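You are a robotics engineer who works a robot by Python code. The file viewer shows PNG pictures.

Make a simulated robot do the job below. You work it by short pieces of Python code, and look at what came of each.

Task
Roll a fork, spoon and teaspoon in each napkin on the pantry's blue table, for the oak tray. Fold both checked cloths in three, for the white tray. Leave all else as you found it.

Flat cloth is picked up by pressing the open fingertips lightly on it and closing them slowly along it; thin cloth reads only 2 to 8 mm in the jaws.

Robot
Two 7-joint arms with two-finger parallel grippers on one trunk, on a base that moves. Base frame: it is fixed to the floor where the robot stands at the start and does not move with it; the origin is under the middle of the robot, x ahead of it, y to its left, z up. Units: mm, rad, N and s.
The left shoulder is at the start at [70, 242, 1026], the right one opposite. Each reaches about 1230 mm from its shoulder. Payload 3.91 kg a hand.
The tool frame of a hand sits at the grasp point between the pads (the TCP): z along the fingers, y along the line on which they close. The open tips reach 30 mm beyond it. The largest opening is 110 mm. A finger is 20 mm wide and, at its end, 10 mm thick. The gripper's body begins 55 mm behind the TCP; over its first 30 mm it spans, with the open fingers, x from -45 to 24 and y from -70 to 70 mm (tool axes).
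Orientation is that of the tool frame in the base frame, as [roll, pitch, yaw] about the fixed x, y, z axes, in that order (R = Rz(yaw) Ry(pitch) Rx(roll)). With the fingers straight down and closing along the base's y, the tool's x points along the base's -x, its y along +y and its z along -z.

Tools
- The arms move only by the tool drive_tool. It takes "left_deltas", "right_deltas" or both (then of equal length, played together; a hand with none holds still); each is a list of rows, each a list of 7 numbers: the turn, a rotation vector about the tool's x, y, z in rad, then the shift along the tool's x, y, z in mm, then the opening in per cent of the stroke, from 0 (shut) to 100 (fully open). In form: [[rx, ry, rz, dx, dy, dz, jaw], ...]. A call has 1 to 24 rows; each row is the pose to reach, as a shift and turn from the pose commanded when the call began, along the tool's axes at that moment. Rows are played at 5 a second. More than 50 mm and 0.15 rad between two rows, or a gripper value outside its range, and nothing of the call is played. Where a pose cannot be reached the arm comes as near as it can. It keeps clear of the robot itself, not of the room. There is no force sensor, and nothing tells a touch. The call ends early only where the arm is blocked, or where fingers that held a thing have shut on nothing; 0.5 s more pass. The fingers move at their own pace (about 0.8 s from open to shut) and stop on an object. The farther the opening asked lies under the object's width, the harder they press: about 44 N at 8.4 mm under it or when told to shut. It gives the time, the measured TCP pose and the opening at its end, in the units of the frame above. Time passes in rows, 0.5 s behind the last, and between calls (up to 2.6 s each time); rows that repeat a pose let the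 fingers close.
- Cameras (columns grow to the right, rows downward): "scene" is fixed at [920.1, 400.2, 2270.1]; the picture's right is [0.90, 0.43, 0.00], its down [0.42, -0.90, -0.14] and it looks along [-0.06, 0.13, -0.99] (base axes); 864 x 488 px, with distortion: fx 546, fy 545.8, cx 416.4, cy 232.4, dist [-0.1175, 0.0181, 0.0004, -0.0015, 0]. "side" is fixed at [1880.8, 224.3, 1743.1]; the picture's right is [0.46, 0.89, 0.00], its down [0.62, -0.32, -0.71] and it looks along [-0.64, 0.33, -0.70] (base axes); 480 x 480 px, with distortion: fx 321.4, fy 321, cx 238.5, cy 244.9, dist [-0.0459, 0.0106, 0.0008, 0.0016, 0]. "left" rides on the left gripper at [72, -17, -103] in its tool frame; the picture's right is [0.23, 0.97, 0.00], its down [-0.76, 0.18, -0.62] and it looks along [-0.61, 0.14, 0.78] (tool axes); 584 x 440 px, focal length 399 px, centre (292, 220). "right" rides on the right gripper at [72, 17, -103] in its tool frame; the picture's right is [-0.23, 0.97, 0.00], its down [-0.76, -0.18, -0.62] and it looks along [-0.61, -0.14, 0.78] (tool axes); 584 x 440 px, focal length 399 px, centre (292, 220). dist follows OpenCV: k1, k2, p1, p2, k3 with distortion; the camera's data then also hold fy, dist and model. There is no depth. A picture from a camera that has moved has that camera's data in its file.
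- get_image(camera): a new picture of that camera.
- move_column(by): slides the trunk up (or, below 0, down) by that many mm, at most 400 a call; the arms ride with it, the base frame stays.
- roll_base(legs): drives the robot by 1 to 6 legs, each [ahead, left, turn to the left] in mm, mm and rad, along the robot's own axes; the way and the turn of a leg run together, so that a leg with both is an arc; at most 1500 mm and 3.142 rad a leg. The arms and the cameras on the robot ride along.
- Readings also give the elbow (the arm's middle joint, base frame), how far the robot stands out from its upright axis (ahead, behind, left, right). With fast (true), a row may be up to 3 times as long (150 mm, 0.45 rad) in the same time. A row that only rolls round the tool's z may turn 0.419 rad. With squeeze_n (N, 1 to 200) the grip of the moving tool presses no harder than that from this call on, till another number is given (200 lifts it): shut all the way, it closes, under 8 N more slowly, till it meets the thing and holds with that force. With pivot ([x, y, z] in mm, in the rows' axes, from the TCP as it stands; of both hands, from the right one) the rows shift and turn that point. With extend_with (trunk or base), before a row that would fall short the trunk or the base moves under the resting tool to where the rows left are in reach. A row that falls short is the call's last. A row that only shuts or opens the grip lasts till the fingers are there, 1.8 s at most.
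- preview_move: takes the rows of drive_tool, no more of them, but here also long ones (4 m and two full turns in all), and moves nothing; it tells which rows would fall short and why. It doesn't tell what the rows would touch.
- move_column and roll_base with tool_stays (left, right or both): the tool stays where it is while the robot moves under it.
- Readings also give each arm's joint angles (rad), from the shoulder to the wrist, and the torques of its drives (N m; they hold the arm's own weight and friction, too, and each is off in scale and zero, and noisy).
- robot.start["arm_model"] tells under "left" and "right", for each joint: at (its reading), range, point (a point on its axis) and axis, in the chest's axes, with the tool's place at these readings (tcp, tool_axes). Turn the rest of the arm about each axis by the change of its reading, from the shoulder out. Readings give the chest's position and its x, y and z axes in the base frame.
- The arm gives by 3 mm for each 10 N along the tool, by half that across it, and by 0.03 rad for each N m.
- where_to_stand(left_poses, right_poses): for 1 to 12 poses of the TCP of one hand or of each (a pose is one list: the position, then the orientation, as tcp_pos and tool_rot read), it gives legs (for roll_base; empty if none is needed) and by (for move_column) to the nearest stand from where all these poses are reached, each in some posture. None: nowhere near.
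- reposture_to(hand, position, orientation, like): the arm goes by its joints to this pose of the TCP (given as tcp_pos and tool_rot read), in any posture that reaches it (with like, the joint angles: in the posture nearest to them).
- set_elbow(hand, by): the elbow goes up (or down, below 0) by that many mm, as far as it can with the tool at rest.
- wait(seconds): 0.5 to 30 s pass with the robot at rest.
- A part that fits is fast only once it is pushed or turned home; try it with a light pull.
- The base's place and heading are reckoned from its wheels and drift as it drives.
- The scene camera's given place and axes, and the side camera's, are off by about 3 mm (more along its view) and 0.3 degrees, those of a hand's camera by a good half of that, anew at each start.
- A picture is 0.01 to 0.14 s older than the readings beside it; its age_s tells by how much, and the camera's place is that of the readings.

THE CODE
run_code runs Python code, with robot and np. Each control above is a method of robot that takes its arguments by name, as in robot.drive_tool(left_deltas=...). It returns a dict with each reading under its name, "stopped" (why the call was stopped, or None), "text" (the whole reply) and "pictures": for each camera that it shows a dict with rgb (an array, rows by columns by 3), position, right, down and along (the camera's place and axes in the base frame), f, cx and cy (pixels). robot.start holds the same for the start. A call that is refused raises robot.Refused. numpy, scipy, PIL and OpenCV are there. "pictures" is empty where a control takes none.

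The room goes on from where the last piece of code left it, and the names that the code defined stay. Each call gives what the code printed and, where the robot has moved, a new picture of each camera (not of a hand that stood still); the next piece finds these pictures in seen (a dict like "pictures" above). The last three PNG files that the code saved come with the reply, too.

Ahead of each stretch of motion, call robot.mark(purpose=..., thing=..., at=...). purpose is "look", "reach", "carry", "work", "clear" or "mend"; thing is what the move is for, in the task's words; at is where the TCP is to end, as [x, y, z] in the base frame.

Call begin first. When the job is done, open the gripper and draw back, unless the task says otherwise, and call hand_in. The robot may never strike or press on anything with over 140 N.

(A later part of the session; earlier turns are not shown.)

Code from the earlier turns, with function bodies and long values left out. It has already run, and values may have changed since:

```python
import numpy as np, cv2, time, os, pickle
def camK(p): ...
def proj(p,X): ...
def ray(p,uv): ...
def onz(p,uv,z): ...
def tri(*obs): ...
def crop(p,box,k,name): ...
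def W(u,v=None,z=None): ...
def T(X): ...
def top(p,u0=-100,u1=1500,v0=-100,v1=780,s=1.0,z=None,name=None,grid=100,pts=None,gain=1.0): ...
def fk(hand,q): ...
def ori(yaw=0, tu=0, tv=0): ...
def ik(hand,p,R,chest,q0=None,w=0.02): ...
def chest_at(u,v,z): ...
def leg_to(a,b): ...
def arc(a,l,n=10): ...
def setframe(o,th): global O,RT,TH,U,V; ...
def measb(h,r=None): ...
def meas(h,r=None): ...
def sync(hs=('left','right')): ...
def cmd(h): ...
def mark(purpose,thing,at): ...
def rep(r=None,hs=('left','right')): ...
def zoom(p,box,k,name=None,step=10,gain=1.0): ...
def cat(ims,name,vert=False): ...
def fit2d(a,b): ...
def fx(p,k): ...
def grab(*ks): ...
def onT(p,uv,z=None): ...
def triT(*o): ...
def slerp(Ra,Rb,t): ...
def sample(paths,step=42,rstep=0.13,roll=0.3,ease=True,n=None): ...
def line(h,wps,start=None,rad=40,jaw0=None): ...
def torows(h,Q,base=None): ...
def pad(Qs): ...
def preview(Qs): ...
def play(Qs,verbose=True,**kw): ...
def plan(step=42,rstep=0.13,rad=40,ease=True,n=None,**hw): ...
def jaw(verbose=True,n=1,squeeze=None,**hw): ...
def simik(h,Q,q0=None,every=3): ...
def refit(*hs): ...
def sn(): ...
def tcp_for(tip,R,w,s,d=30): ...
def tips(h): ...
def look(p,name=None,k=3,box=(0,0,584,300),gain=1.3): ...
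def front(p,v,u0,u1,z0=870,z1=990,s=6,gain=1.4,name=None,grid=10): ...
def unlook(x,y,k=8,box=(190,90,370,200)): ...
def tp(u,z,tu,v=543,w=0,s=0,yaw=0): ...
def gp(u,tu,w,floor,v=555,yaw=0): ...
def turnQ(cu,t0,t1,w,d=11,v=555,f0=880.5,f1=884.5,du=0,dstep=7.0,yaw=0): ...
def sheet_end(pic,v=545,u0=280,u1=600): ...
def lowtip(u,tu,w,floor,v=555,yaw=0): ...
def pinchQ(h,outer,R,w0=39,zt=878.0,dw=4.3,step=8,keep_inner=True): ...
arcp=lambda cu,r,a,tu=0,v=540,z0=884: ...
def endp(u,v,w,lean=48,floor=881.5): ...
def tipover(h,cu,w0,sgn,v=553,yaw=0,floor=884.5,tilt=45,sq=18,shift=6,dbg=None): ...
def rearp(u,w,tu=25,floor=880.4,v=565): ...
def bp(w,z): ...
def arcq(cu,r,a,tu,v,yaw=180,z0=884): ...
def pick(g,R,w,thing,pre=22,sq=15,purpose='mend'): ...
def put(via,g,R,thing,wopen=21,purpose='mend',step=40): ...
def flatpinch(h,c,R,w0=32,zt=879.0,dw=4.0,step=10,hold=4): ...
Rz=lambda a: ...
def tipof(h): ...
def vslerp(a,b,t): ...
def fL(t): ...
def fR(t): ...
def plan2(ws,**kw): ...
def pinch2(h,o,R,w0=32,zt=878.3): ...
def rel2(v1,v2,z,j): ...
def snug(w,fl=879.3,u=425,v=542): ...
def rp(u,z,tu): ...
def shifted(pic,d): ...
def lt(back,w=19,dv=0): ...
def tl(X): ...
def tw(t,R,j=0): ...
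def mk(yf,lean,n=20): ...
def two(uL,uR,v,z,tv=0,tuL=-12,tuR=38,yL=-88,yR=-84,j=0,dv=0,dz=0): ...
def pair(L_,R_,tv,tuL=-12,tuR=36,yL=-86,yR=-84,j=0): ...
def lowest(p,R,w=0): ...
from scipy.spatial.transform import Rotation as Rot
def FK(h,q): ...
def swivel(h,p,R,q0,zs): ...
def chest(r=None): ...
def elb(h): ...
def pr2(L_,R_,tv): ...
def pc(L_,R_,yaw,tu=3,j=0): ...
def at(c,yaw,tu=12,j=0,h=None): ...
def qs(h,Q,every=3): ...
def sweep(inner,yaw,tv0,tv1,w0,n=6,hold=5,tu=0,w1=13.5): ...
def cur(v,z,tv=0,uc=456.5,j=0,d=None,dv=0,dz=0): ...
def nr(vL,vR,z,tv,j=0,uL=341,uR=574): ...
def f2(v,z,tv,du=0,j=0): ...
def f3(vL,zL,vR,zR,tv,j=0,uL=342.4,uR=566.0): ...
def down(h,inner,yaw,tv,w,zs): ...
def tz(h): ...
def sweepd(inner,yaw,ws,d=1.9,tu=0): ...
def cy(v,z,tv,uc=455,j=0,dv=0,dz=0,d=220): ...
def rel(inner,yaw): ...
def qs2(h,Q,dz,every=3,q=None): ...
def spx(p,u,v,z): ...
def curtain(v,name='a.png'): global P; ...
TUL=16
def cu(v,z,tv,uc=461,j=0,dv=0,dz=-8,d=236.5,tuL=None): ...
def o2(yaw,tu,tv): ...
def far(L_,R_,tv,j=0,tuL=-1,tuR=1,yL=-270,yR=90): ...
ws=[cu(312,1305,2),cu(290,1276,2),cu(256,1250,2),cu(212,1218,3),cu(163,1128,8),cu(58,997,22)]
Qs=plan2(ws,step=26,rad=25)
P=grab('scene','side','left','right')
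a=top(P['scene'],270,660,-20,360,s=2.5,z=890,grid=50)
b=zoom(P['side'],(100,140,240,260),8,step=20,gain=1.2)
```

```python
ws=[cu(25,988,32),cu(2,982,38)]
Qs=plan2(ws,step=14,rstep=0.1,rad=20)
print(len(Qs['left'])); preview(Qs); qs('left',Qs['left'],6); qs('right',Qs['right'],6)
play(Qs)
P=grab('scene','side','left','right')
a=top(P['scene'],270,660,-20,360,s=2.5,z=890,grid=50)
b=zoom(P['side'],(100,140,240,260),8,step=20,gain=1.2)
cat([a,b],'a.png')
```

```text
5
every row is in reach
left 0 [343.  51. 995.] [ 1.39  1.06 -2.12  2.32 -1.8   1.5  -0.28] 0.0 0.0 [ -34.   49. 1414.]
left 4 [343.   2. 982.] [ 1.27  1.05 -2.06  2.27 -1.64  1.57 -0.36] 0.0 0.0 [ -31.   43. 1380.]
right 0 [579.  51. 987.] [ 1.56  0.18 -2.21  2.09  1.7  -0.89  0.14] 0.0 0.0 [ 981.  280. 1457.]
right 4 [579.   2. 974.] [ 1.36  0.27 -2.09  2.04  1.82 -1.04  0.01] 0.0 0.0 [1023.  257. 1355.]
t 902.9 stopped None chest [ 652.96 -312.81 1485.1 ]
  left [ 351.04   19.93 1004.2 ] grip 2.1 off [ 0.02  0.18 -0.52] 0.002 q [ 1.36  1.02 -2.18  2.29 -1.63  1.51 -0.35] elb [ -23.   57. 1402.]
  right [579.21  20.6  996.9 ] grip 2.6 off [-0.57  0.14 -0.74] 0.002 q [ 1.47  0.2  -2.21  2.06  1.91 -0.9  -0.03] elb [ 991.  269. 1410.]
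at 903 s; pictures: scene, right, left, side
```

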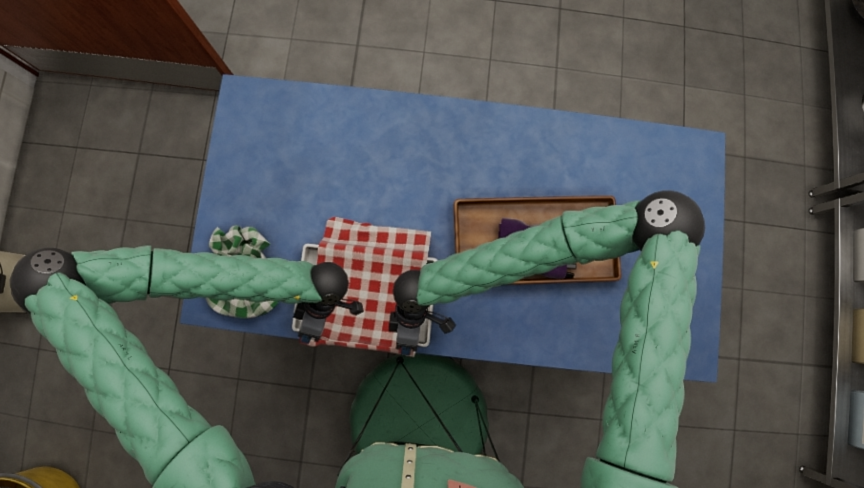

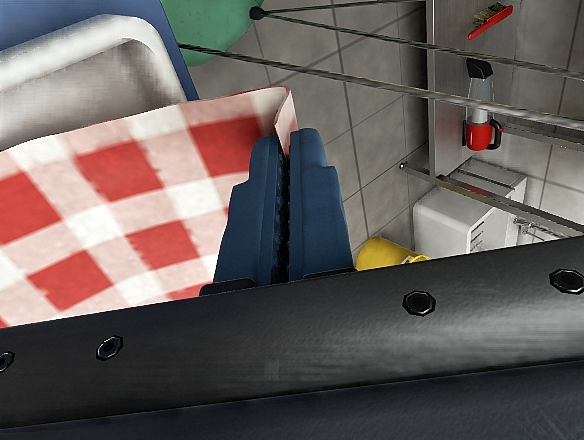

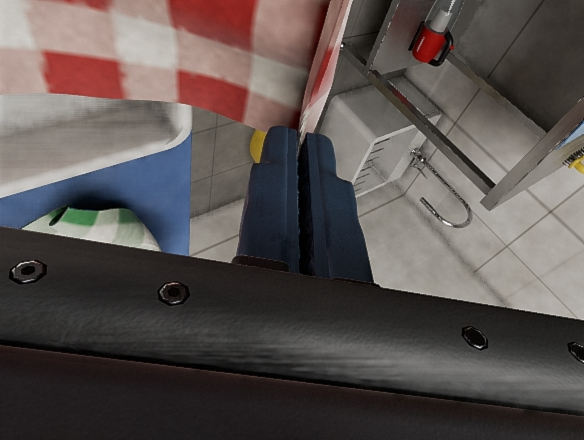

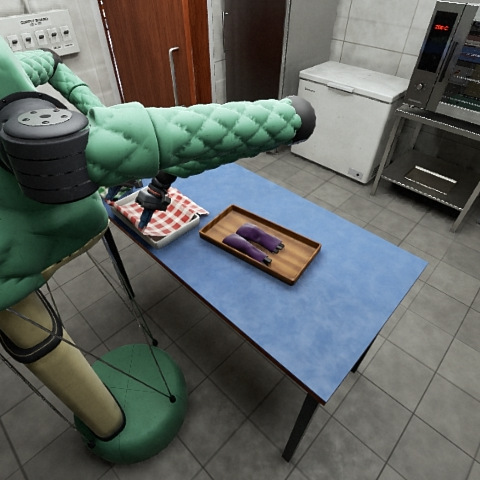

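View /workdir/runs/start0/a.png

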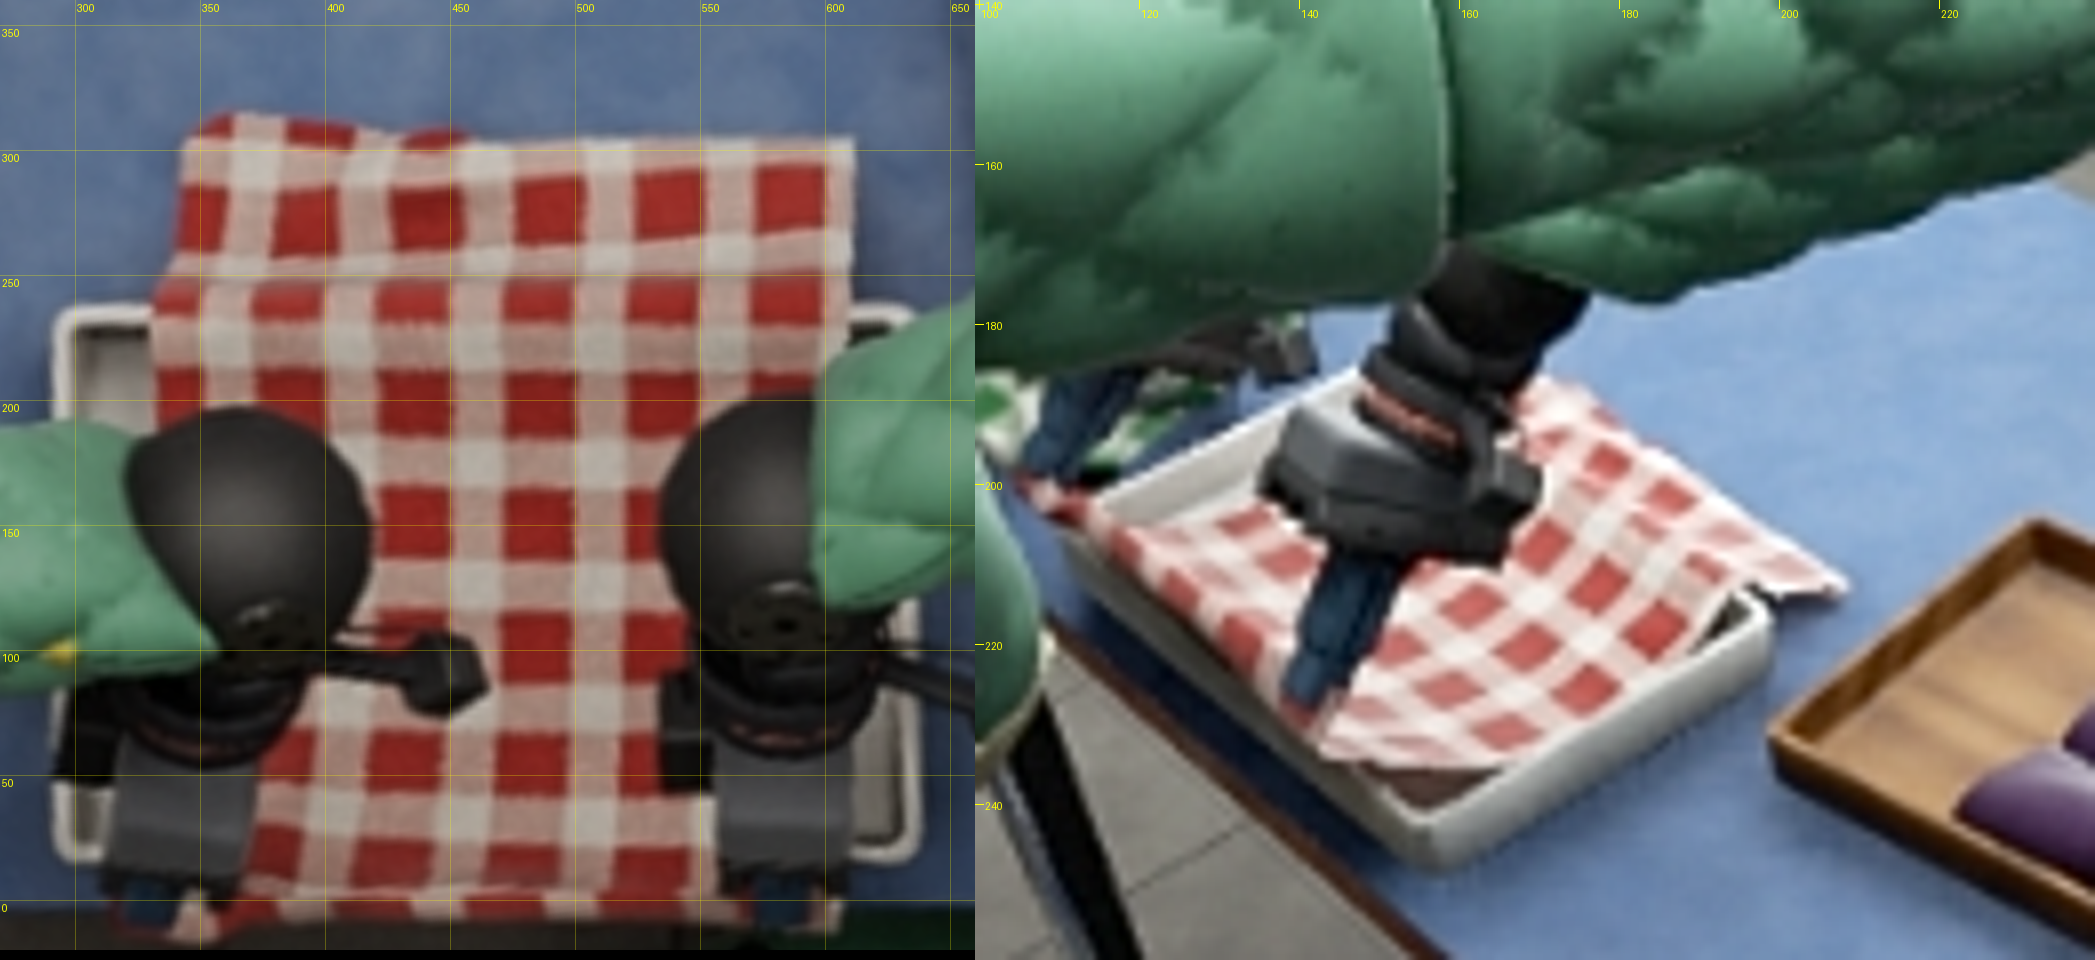

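```python
ws=[cu(48,988,30,dz=-5),cu(95,965,26,dz=-4),cu(138,925,25,dz=-2,dv=-2),cu(160,897,25,dz=0,dv=-3,uc=463)]
Qs=plan2(ws,step=20,rstep=0.1,rad=30)
print(len(Qs['left'])); preview(Qs)
play(Qs)
P=grab('scene','side','left','right')
a=top(P['scene'],270,660,-20,360,s=2.5,z=890,grid=50)
l=look(P['left'],k=1.6,box=(0,0,584,300),gain=1.0); r=look(P['right'],k=1.6,box=(0,0,584,300),gain=1.0)
cat([a,cat([l,r],None,vert=True)],'a.png')
```

```text
11
every row is in reach
t 905.6 stopped None chest [ 653.38 -310.83 1482.9 ]
  left [353.64 172.58 923.3 ] grip 2.1 off [0.62 0.39 0.16] 0.002 q [ 1.35  0.89 -2.14  2.   -1.74  1.4  -0.43] elb [  22.  107. 1385.]
  right [582.08 171.12 923.  ] grip 2.6 off [ 0.3   1.45 -1.19] 0.006 q [ 1.48  0.18 -2.25  1.8   1.81 -0.91 -0.17] elb [ 983.  270. 1409.]
at 906 s; pictures: scene, right, left, side, a.png
```

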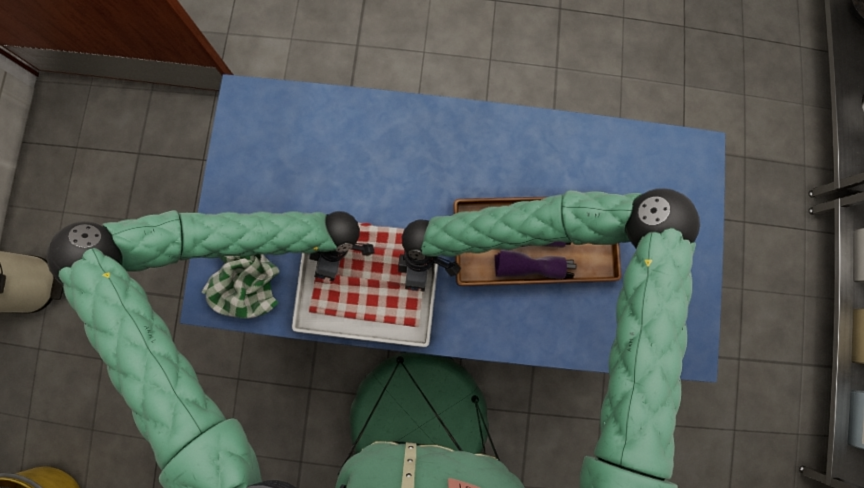

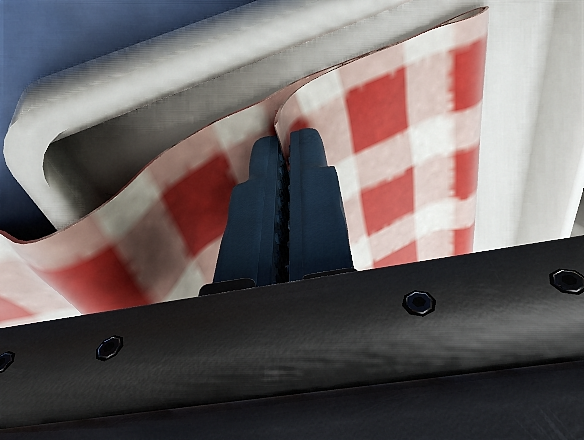

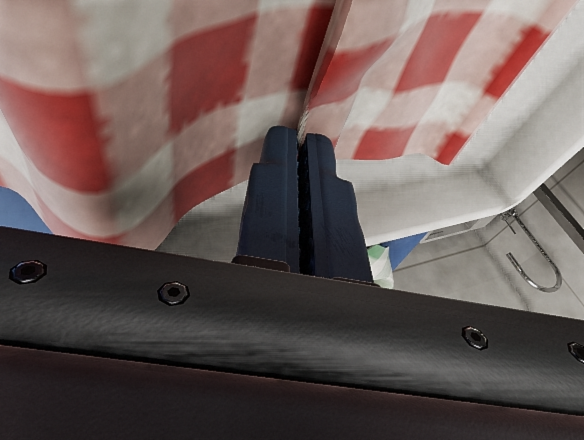

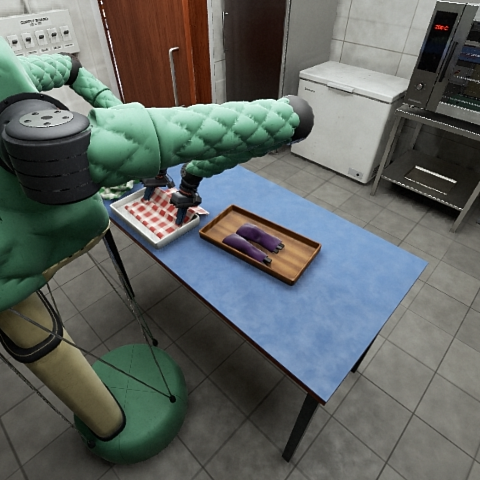

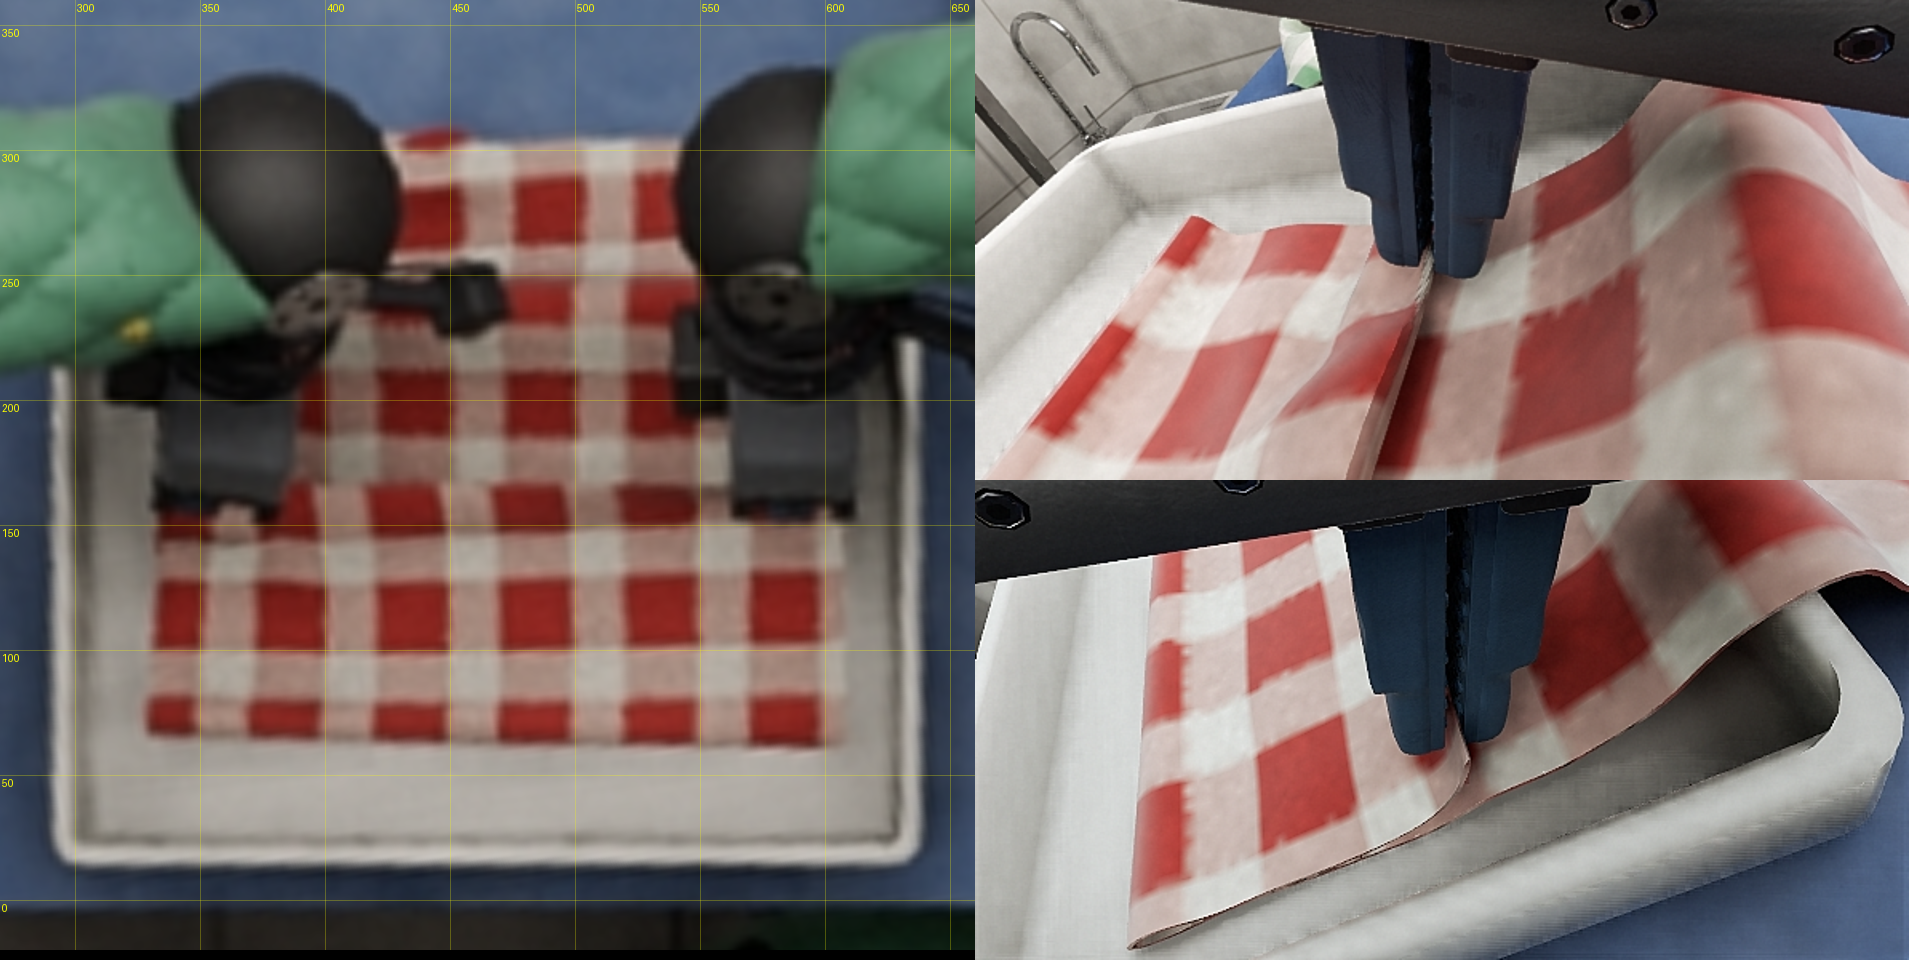

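View /workdir/runs/start0/a.png

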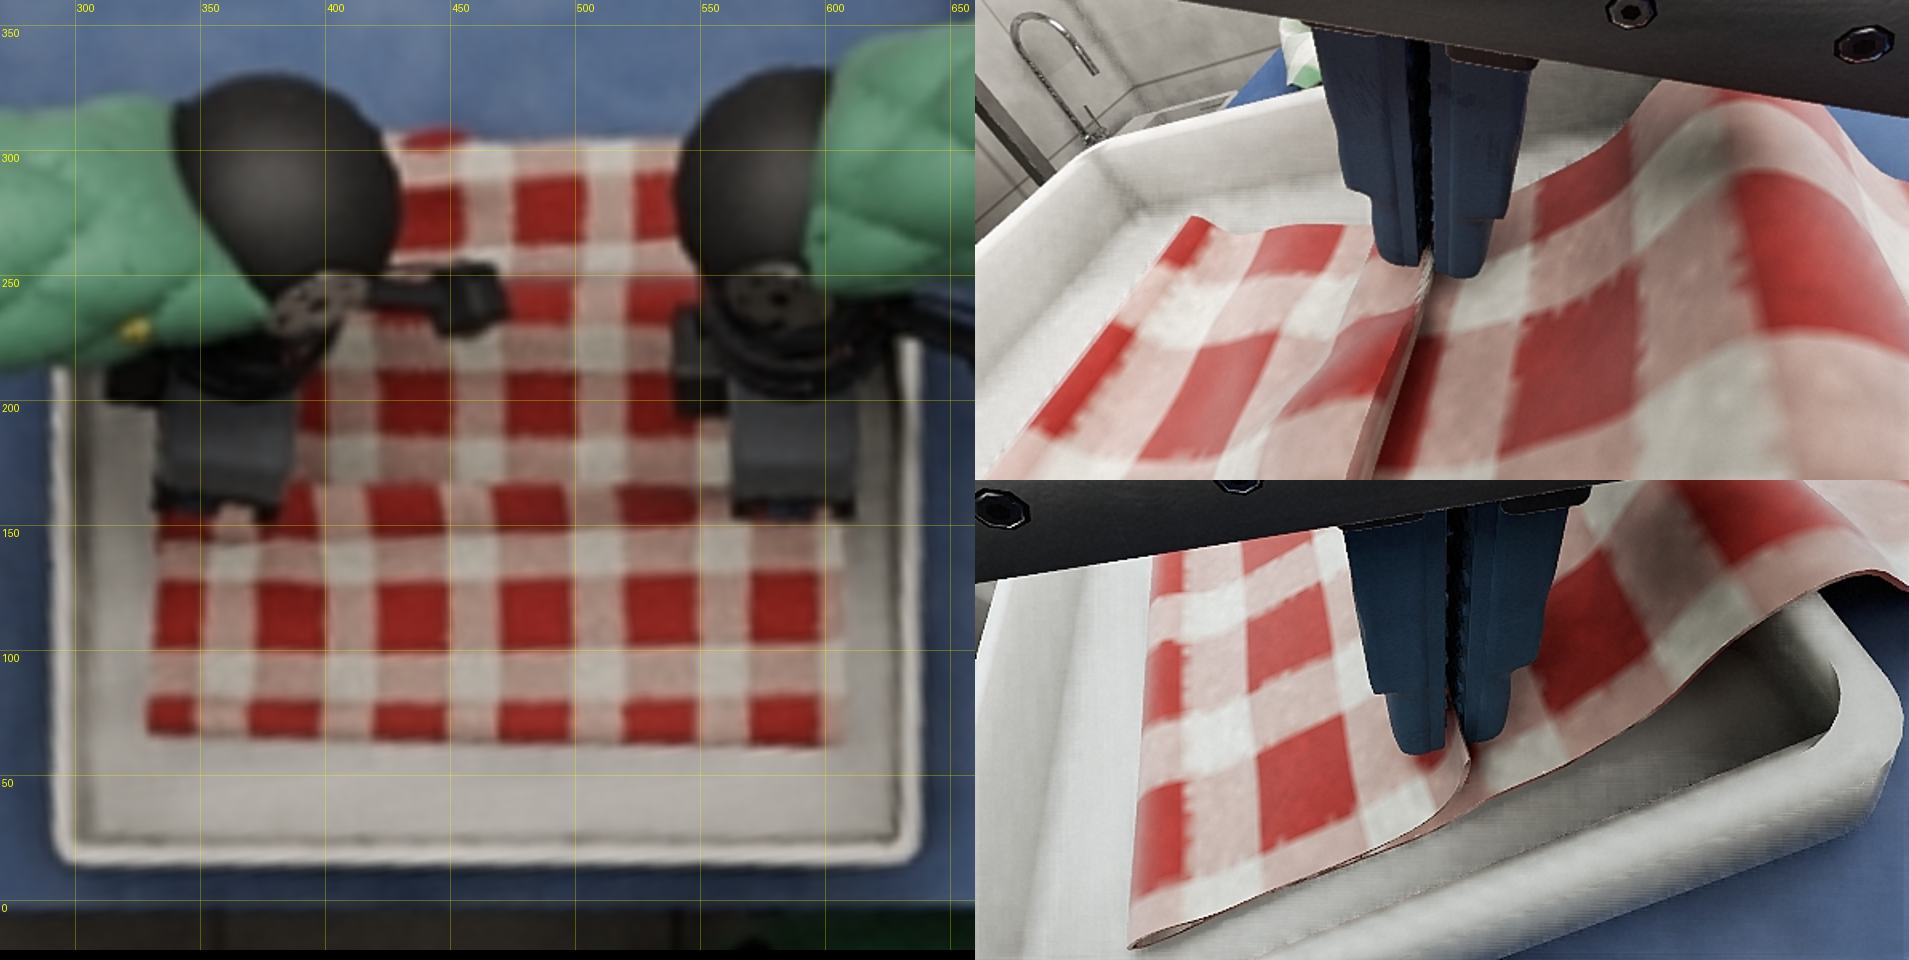

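```python
w=cu(167,897,25,dz=0,dv=-6,uc=463)
play({'left':[w[0]],'right':[w[1]]},verbose=False)
mark('clear','red checked cloth',(585,240,990))
w=cu(167,898,25,dz=0,dv=-6,uc=463,j=14)
play({'left':[w[0]]*2,'right':[w[1]]*2},verbose=False)
ws=[cu(190,922,24,dz=0,dv=-4,uc=464,j=16,tuL=12),far((352,240,948),(585,238,948),14,j=26,tuL=4),far((355,296,930),(588,292,930),3,j=34,tuL=0,tuR=0),far((355,299,906),(588,294,906),1,j=34,tuL=0,tuR=0)]
Qs=plan2(ws,step=24,rstep=0.12,rad=25)
mark('reach','red checked cloth',ws[-1][1][0])
play(Qs)
P=grab('scene','left','right')
a=top(P['scene'],280,640,20,340,s=2.25,z=888,grid=50)
b=top(P['left'],300,420,230,350,s=6,z=882,grid=10,gain=0.9)
c=top(P['right'],520,640,230,350,s=6,z=882,grid=10,gain=0.9)
cat([a,b,c],'a.png')
```

```text
t 910.3 stopped None chest [ 652.99 -311.01 1483.3 ]
  left [355.08 299.29 936.1 ] grip 34.6 off [ 0.08 -0.23  0.1 ] 0.002 q [ 1.36  0.98 -2.03  1.95 -1.95  1.04 -0.45] elb [  -8.   76. 1398.]
  right [587.63 294.81 936.1 ] grip 32.2 off [-0.37  0.28  0.1 ] 0.004 q [ 1.5   0.21 -2.2   1.76  1.36 -0.96  0.04] elb [ 997.  270. 1426.]
at 910 s; pictures: scene, right, left, side
```

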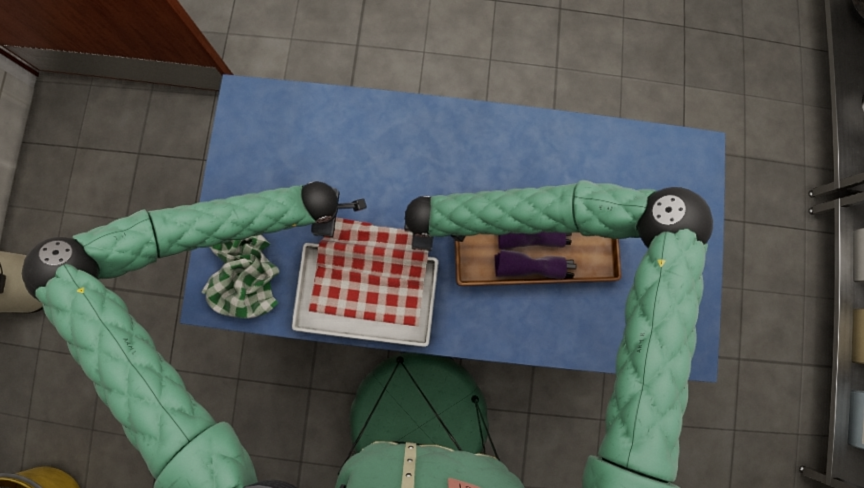

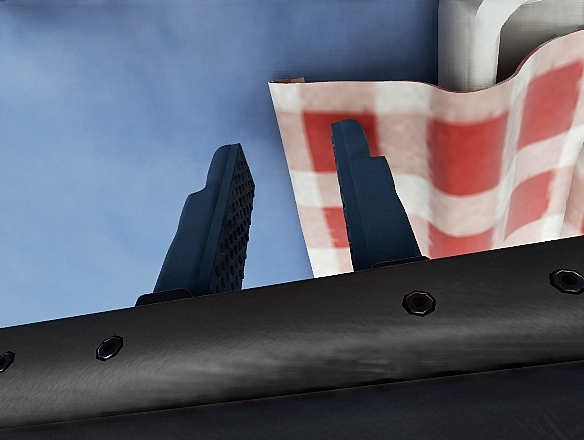

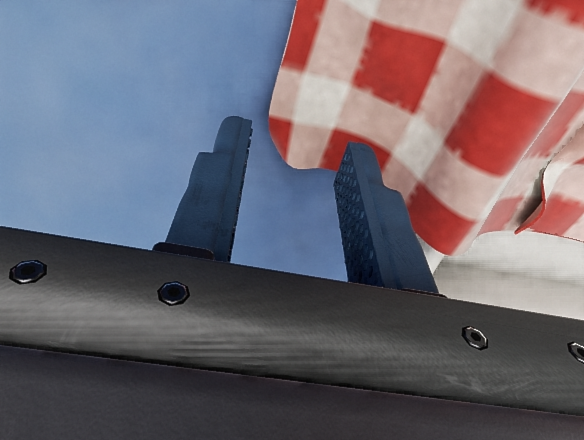

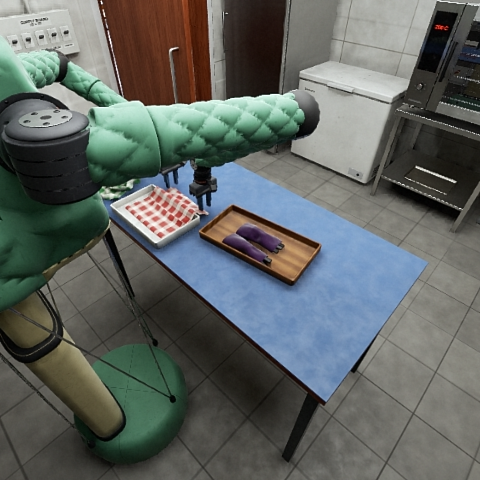

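View /workdir/runs/start0/a.png

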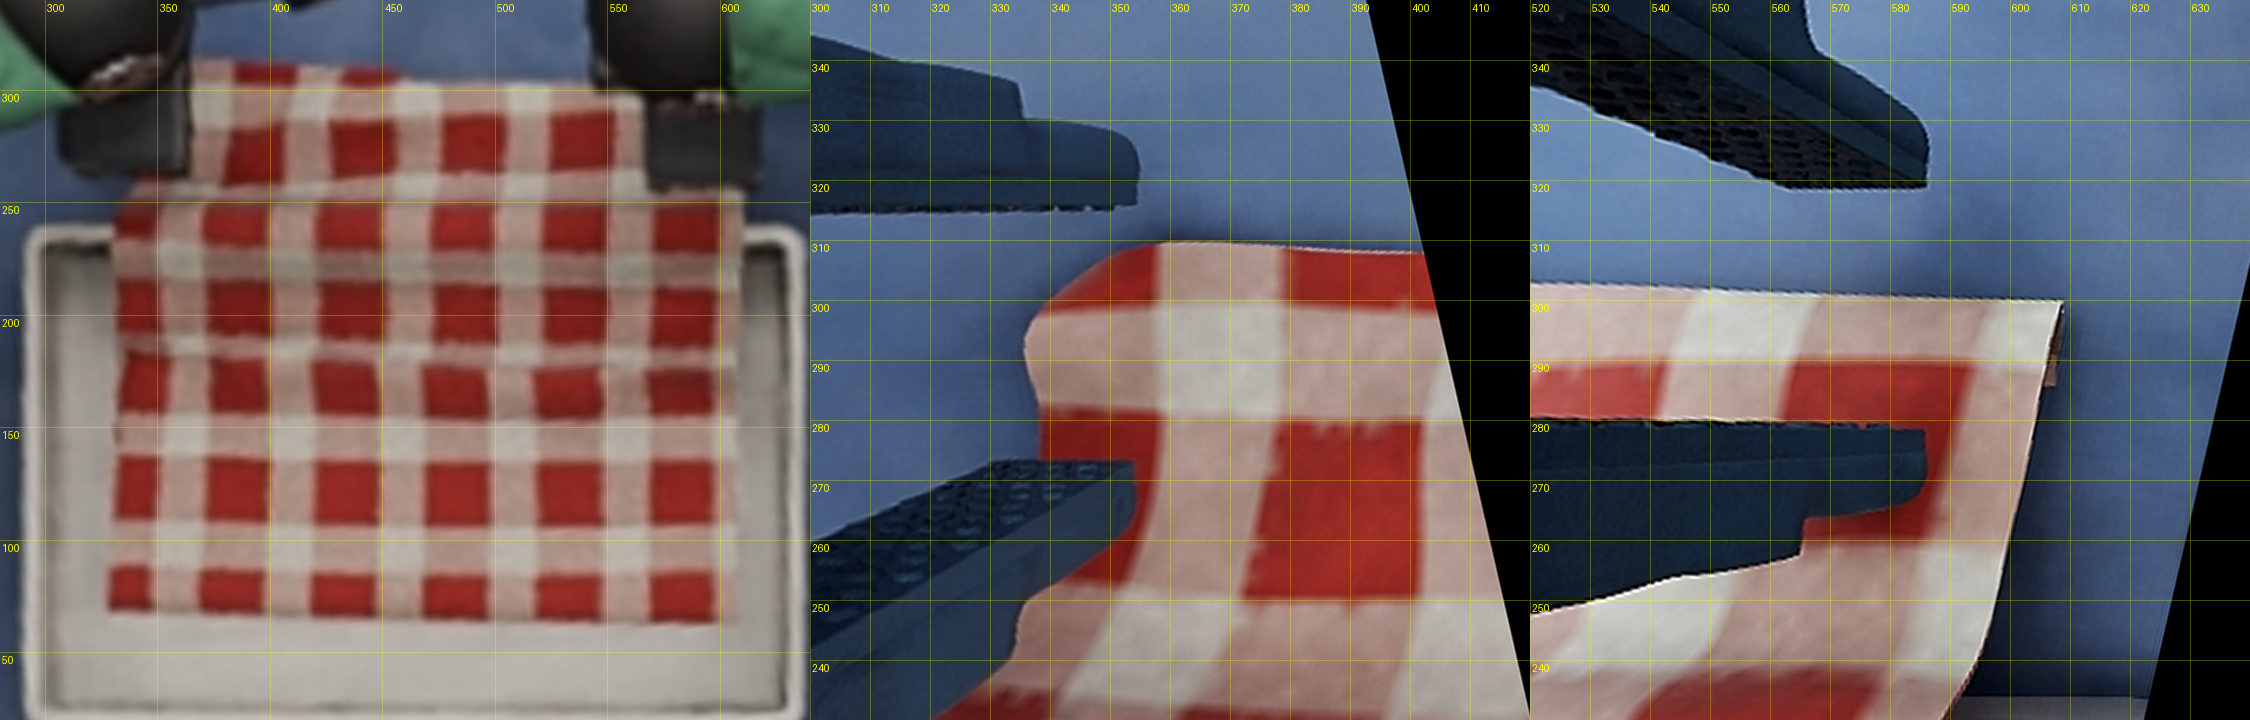

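```python
refit('left','right')
def pinchrows(h,inner,yaw,w0,d,zs=(12,4),rise=2.5):
    ws=list(np.linspace(w0,13.5,int(round((w0-13.5)/4.3))+1))
    S=sweepd(inner,yaw,ws,d=d)
    Q=[(S[0][0]+[0,0,z],S[0][1],w0) for z in zs]+[S[0]]+S
    p,R,_=S[-1]
    return Q+[(p+[0,0,rise],R,0)]*5
QL=pinchrows('left',(362,283,879.2),-270,32,0.4,zs=(18,9,3)); QR=pinchrows('right',(588,275,879.4),90,32,0.6,zs=(18,9,3))
mark('reach','red checked cloth',QR[-1][0])
play({'left':QL,'right':QR},squeeze_n=16); tz('left'); tz('right')
P=grab('scene','left','right')
l=look(P['left'],k=4,box=(180,0,440,220)); r=look(P['right'],k=4,box=(180,0,440,220))
cat([l,r],'b.png')
a=top(P['scene'],280,640,20,340,s=2.25,z=888,grid=50,name='a.png')
```

```text
t 913.3 stopped None chest [ 653.27 -311.11 1483.3 ]
  left [362.34 291.56 911.3 ] grip 2.1 off [ 0.34  0.68 -0.12] 0.006 q [ 1.32  0.95 -2.02  1.92 -1.95  1.04 -0.45] elb [   1.   83. 1383.]
  right [588.16 283.39 911.6 ] grip 2.6 off [0.16 0.19 0.06] 0.003 q [ 1.47  0.2  -2.21  1.74  1.37 -0.94  0.03] elb [ 993.  268. 1407.]
left outer [362.34 291.31 881.28] inner [362.34 289.21 881.37]
right outer [588.16 283.18 881.57] inner [588.16 280.58 881.7 ]
at 913 s; pictures: scene, right, left, side, a.png
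```

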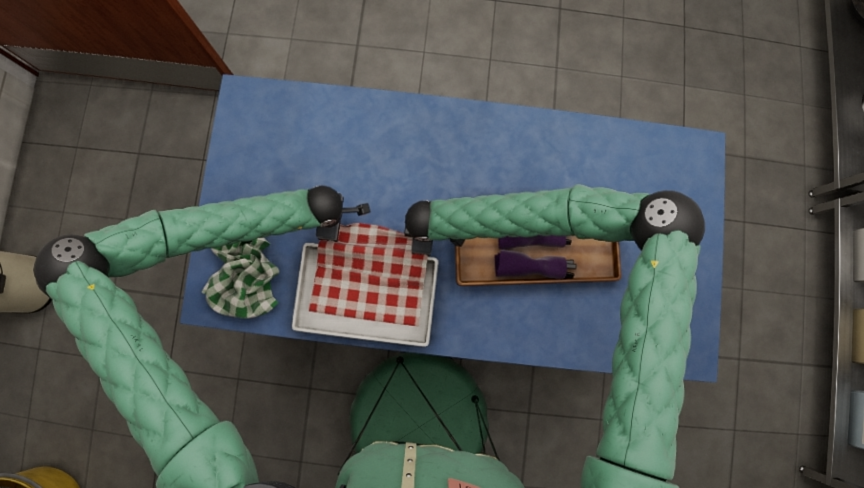

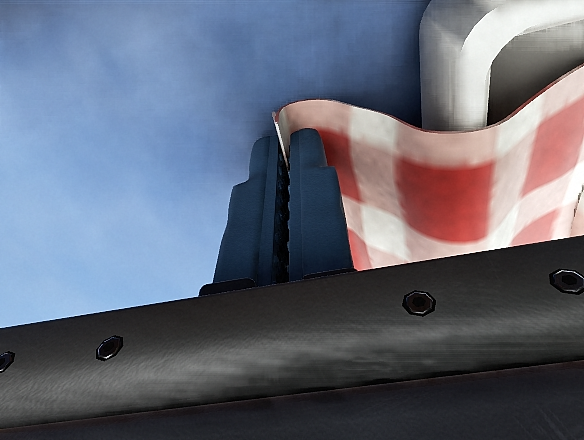

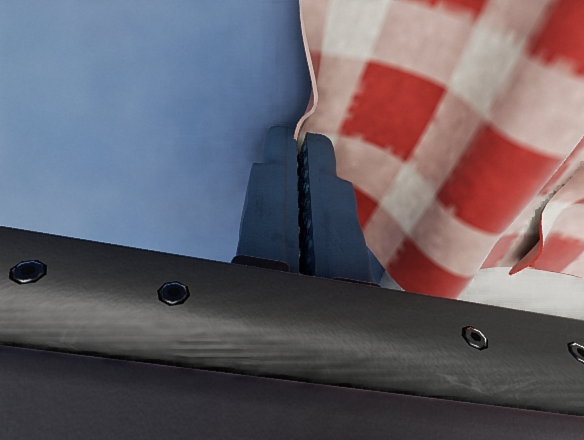

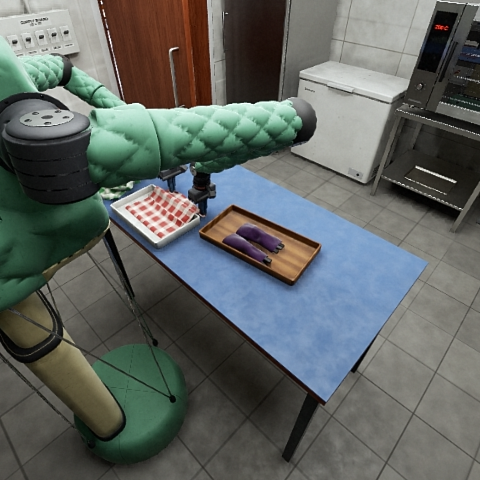

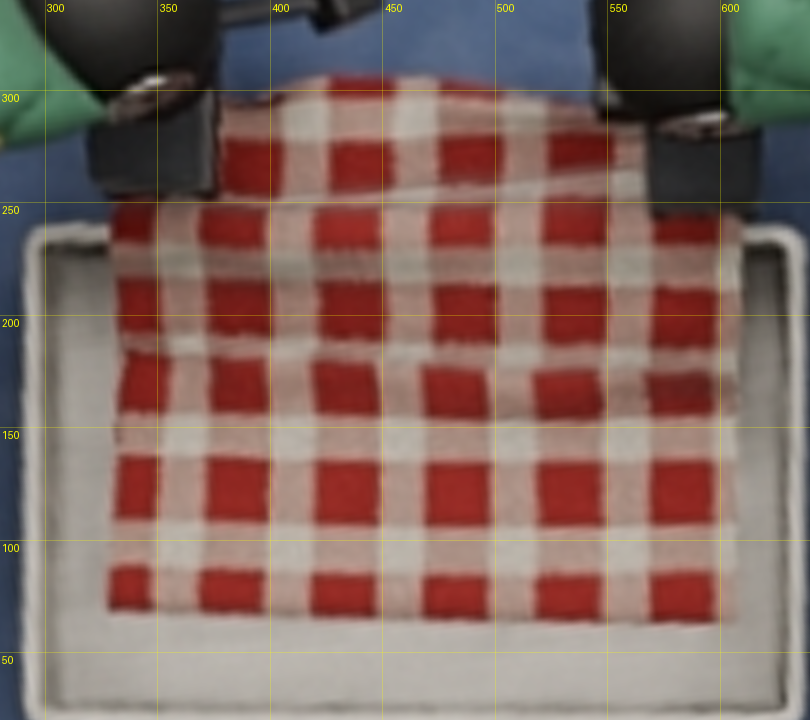

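View /workdir/runs/start0/b.png

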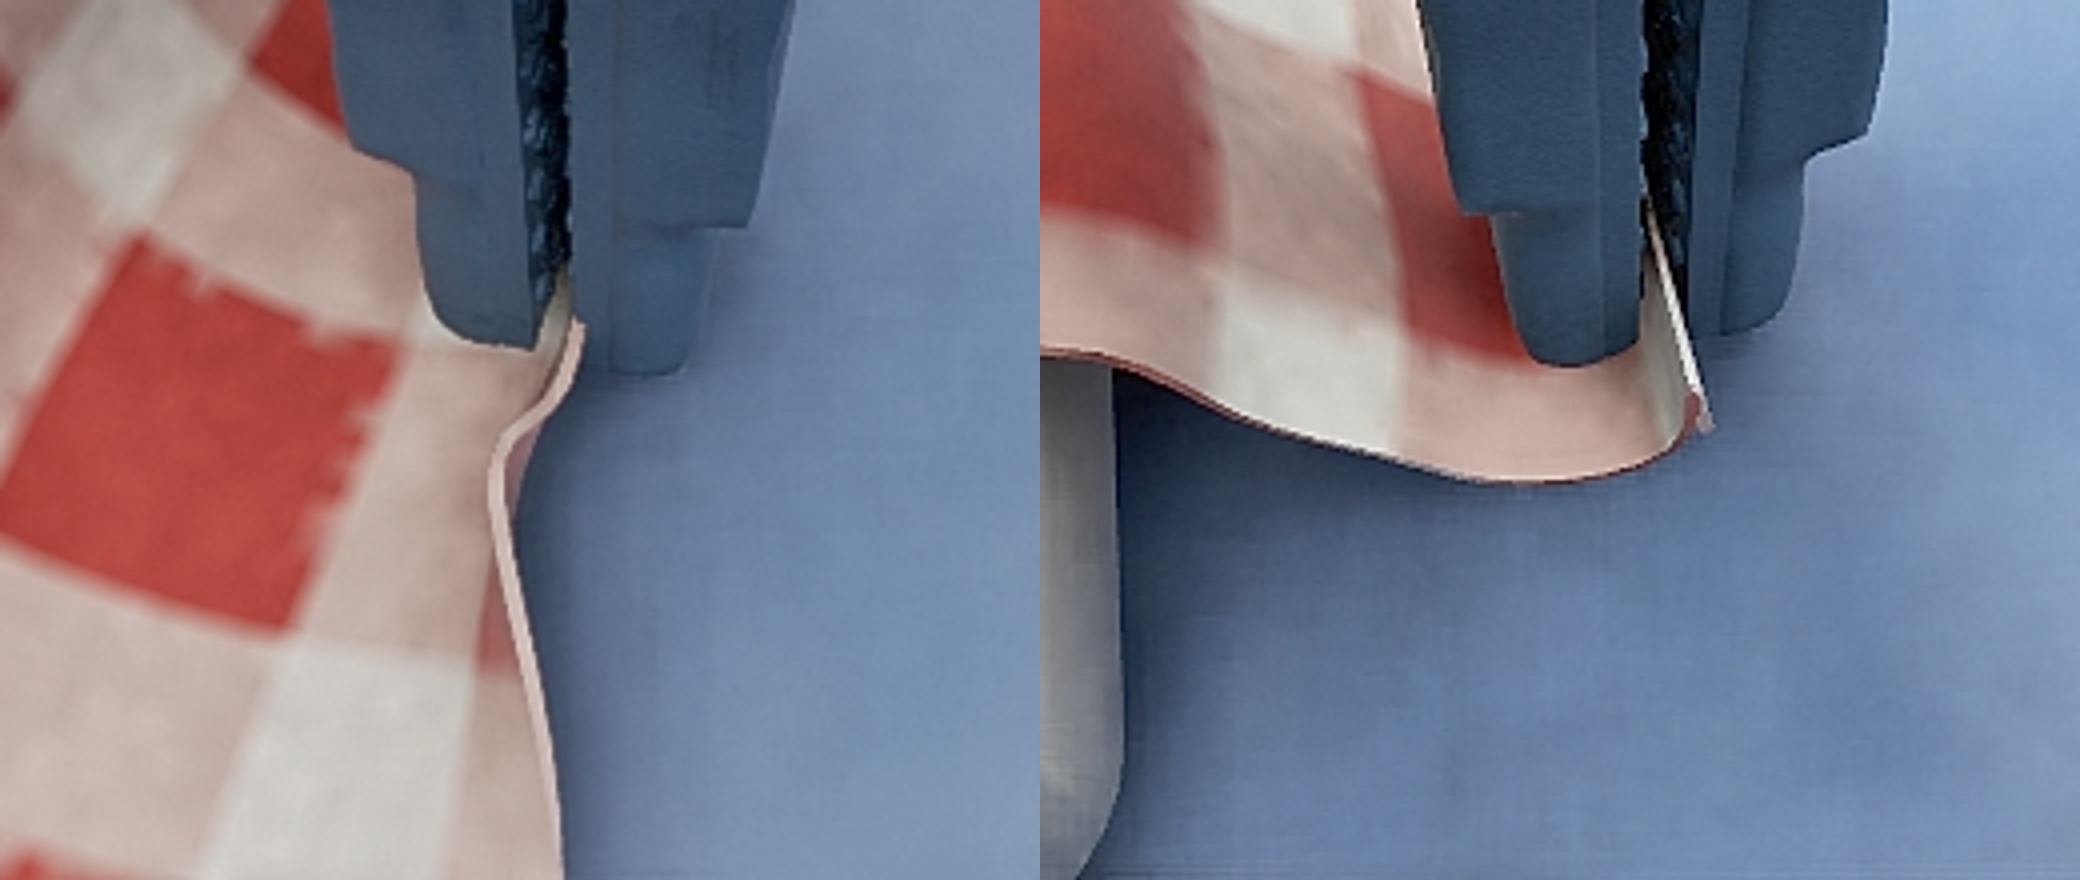

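```python
def g2(vL,zL,vR,zR,tv,du=0,j=0): return far((362+du,vL,zL),(588+du,vR,zR),tv,j=j,tuL=0,tuR=0)
ws=[g2(286,925,280,922,2),g2(258,962,254,956,0,-1),g2(203,980,203,972,-5,-3),g2(148,960,153,953,-11,-5),g2(108,924,115,921,-16,-7),g2(92,900,99,900,-18,-8)]
Qs=plan2(ws,step=22,rstep=0.1,rad=25)
print(len(Qs['left'])); preview(Qs); qs('left',Qs['left'],2); qs('right',Qs['right'],4)
```

```text
15
every row is in reach
left 0 [362. 289. 892.] [ 1.3   0.97 -2.    1.92 -1.95  1.05 -0.47] 0.0 0.0 [  -3.   84. 1380.]
left 2 [362. 279. 932.] [ 1.31  1.02 -1.95  2.   -1.95  1.11 -0.46] 0.0 0.0 [ -19.   66. 1391.]
left 4 [361. 252. 962.] [ 1.31  1.08 -1.91  2.1  -2.01  1.15 -0.41] 0.0 0.0 [ -39.   39. 1398.]
left 6 [359. 214. 975.] [ 1.27  1.14 -1.89  2.22 -2.13  1.16 -0.33] 0.0 0.0 [ -57.    7. 1397.]
left 8 [358. 175. 970.] [ 1.2   1.19 -1.89  2.31 -2.3   1.16 -0.25] 0.0 0.0 [ -69.  -22. 1389.]
left 10 [357. 140. 952.] [ 1.1   1.22 -1.89  2.36 -2.49  1.14 -0.16] 0.0 0.0 [ -77.  -45. 1375.]
left 12 [355. 110. 925.] [ 0.98  1.23 -1.88  2.38 -2.69  1.13 -0.08] 0.0 0.0 [ -79.  -64. 1357.]
left 14 [354.  92. 900.] [ 0.88  1.23 -1.86  2.36 -2.82  1.12 -0.03] 0.0 0.0 [ -79.  -76. 1340.]
right 0 [588. 281. 891.] [ 1.45  0.22 -2.17  1.73  1.36 -0.98  0.01] 0.0 0.0 [ 999.  272. 1396.]
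right 4 [587. 248. 956.] [ 1.45  0.29 -2.06  1.9   1.25 -1.13  0.12] 0.0 0.0 [1034.  265. 1400.]
right 8 [584. 178. 962.] [ 1.37  0.29 -2.03  2.07  0.99 -1.27  0.36] 0.0 0.0 [1037.  257. 1363.]
right 12 [581. 117. 922.] [ 1.24  0.26 -2.07  2.14  0.71 -1.42  0.51] 0.0 0.0 [1020.  239. 1291.]
right 14 [580.  99. 900.] [ 1.17  0.26 -2.09  2.13  0.61 -1.47  0.53] 0.0 0.0 [1016.  226. 1259.]
at 913 s; pictures: scene, side
```

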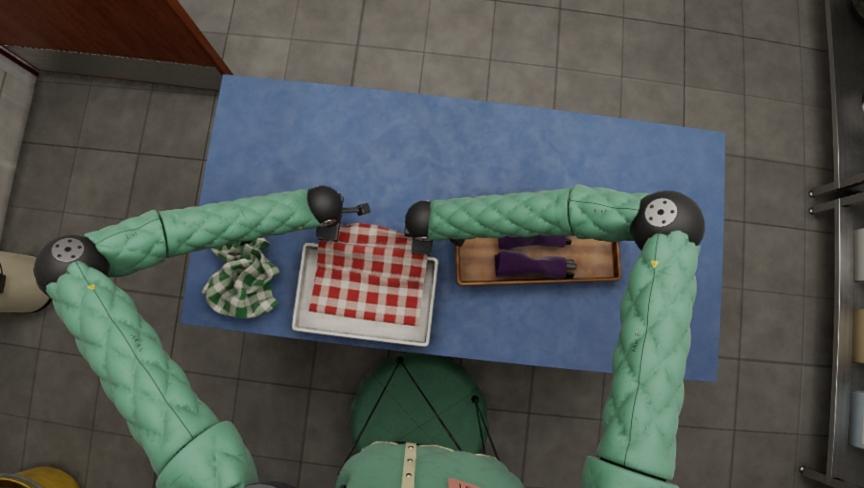

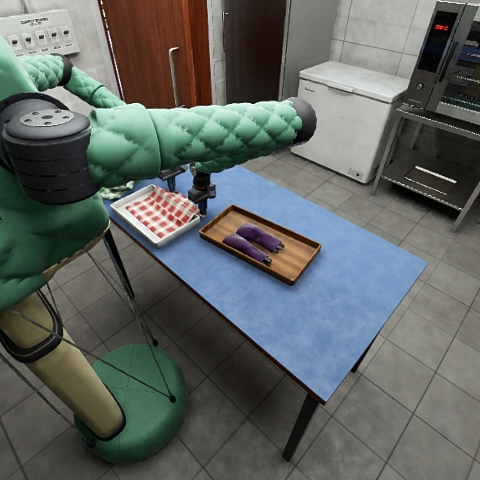

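```python
def g2(vL,zL,vR,zR,tvL,tvR,du=0,j=0,dL=0):
    RL=o2(-270,0,tvL); RR=o2(90,0,tvR)
    return (tcp_for((362+du+dL,vL,zL),RL,0,0),RL,j),(tcp_for((588+du,vR,zR),RR,0,0),RR,j)
ws=[g2(286,925,280,922,2,2),g2(258,962,254,956,0,0,-1),g2(203,980,203,972,-3,-5,-3),g2(148,960,153,953,-7,-11,-5),g2(108,924,115,921,-9,-16,-7),g2(93,899,100,899,-10,-18,-8,dL=-1)]
Qs=plan2(ws,step=22,rstep=0.1,rad=25)
mark('work','red checked cloth',ws[-1][1][0])
play(Qs)
P=grab('scene','side','left','right')
a=top(P['scene'],270,660,-20,260,s=3,z=890,grid=50)
l=look(P['left'],k=1.6,box=(0,0,584,280),gain=1.0); r=look(P['right'],k=1.6,box=(0,0,584,280),gain=1.0)
cat([a,cat([l,r],None,vert=True)],'a.png')
```

```text
t 916.9 stopped None chest [ 652.56 -314.16 1483.4 ]
  left [353.38  87.91 928.7 ] grip 2.1 off [0.38 0.12 0.16] 0.004 q [ 1.18  1.18 -2.14  2.34 -2.61  1.08 -0.02] elb [ -66.  -29. 1376.]
  right [579.82  90.51 927.3 ] grip 2.6 off [-0.18 -0.22 -0.23] 0.004 q [ 1.39  0.11 -2.29  2.14  0.69 -1.3   0.77] elb [ 943.  266. 1362.]
at 917 s; pictures: scene, right, left, side
```

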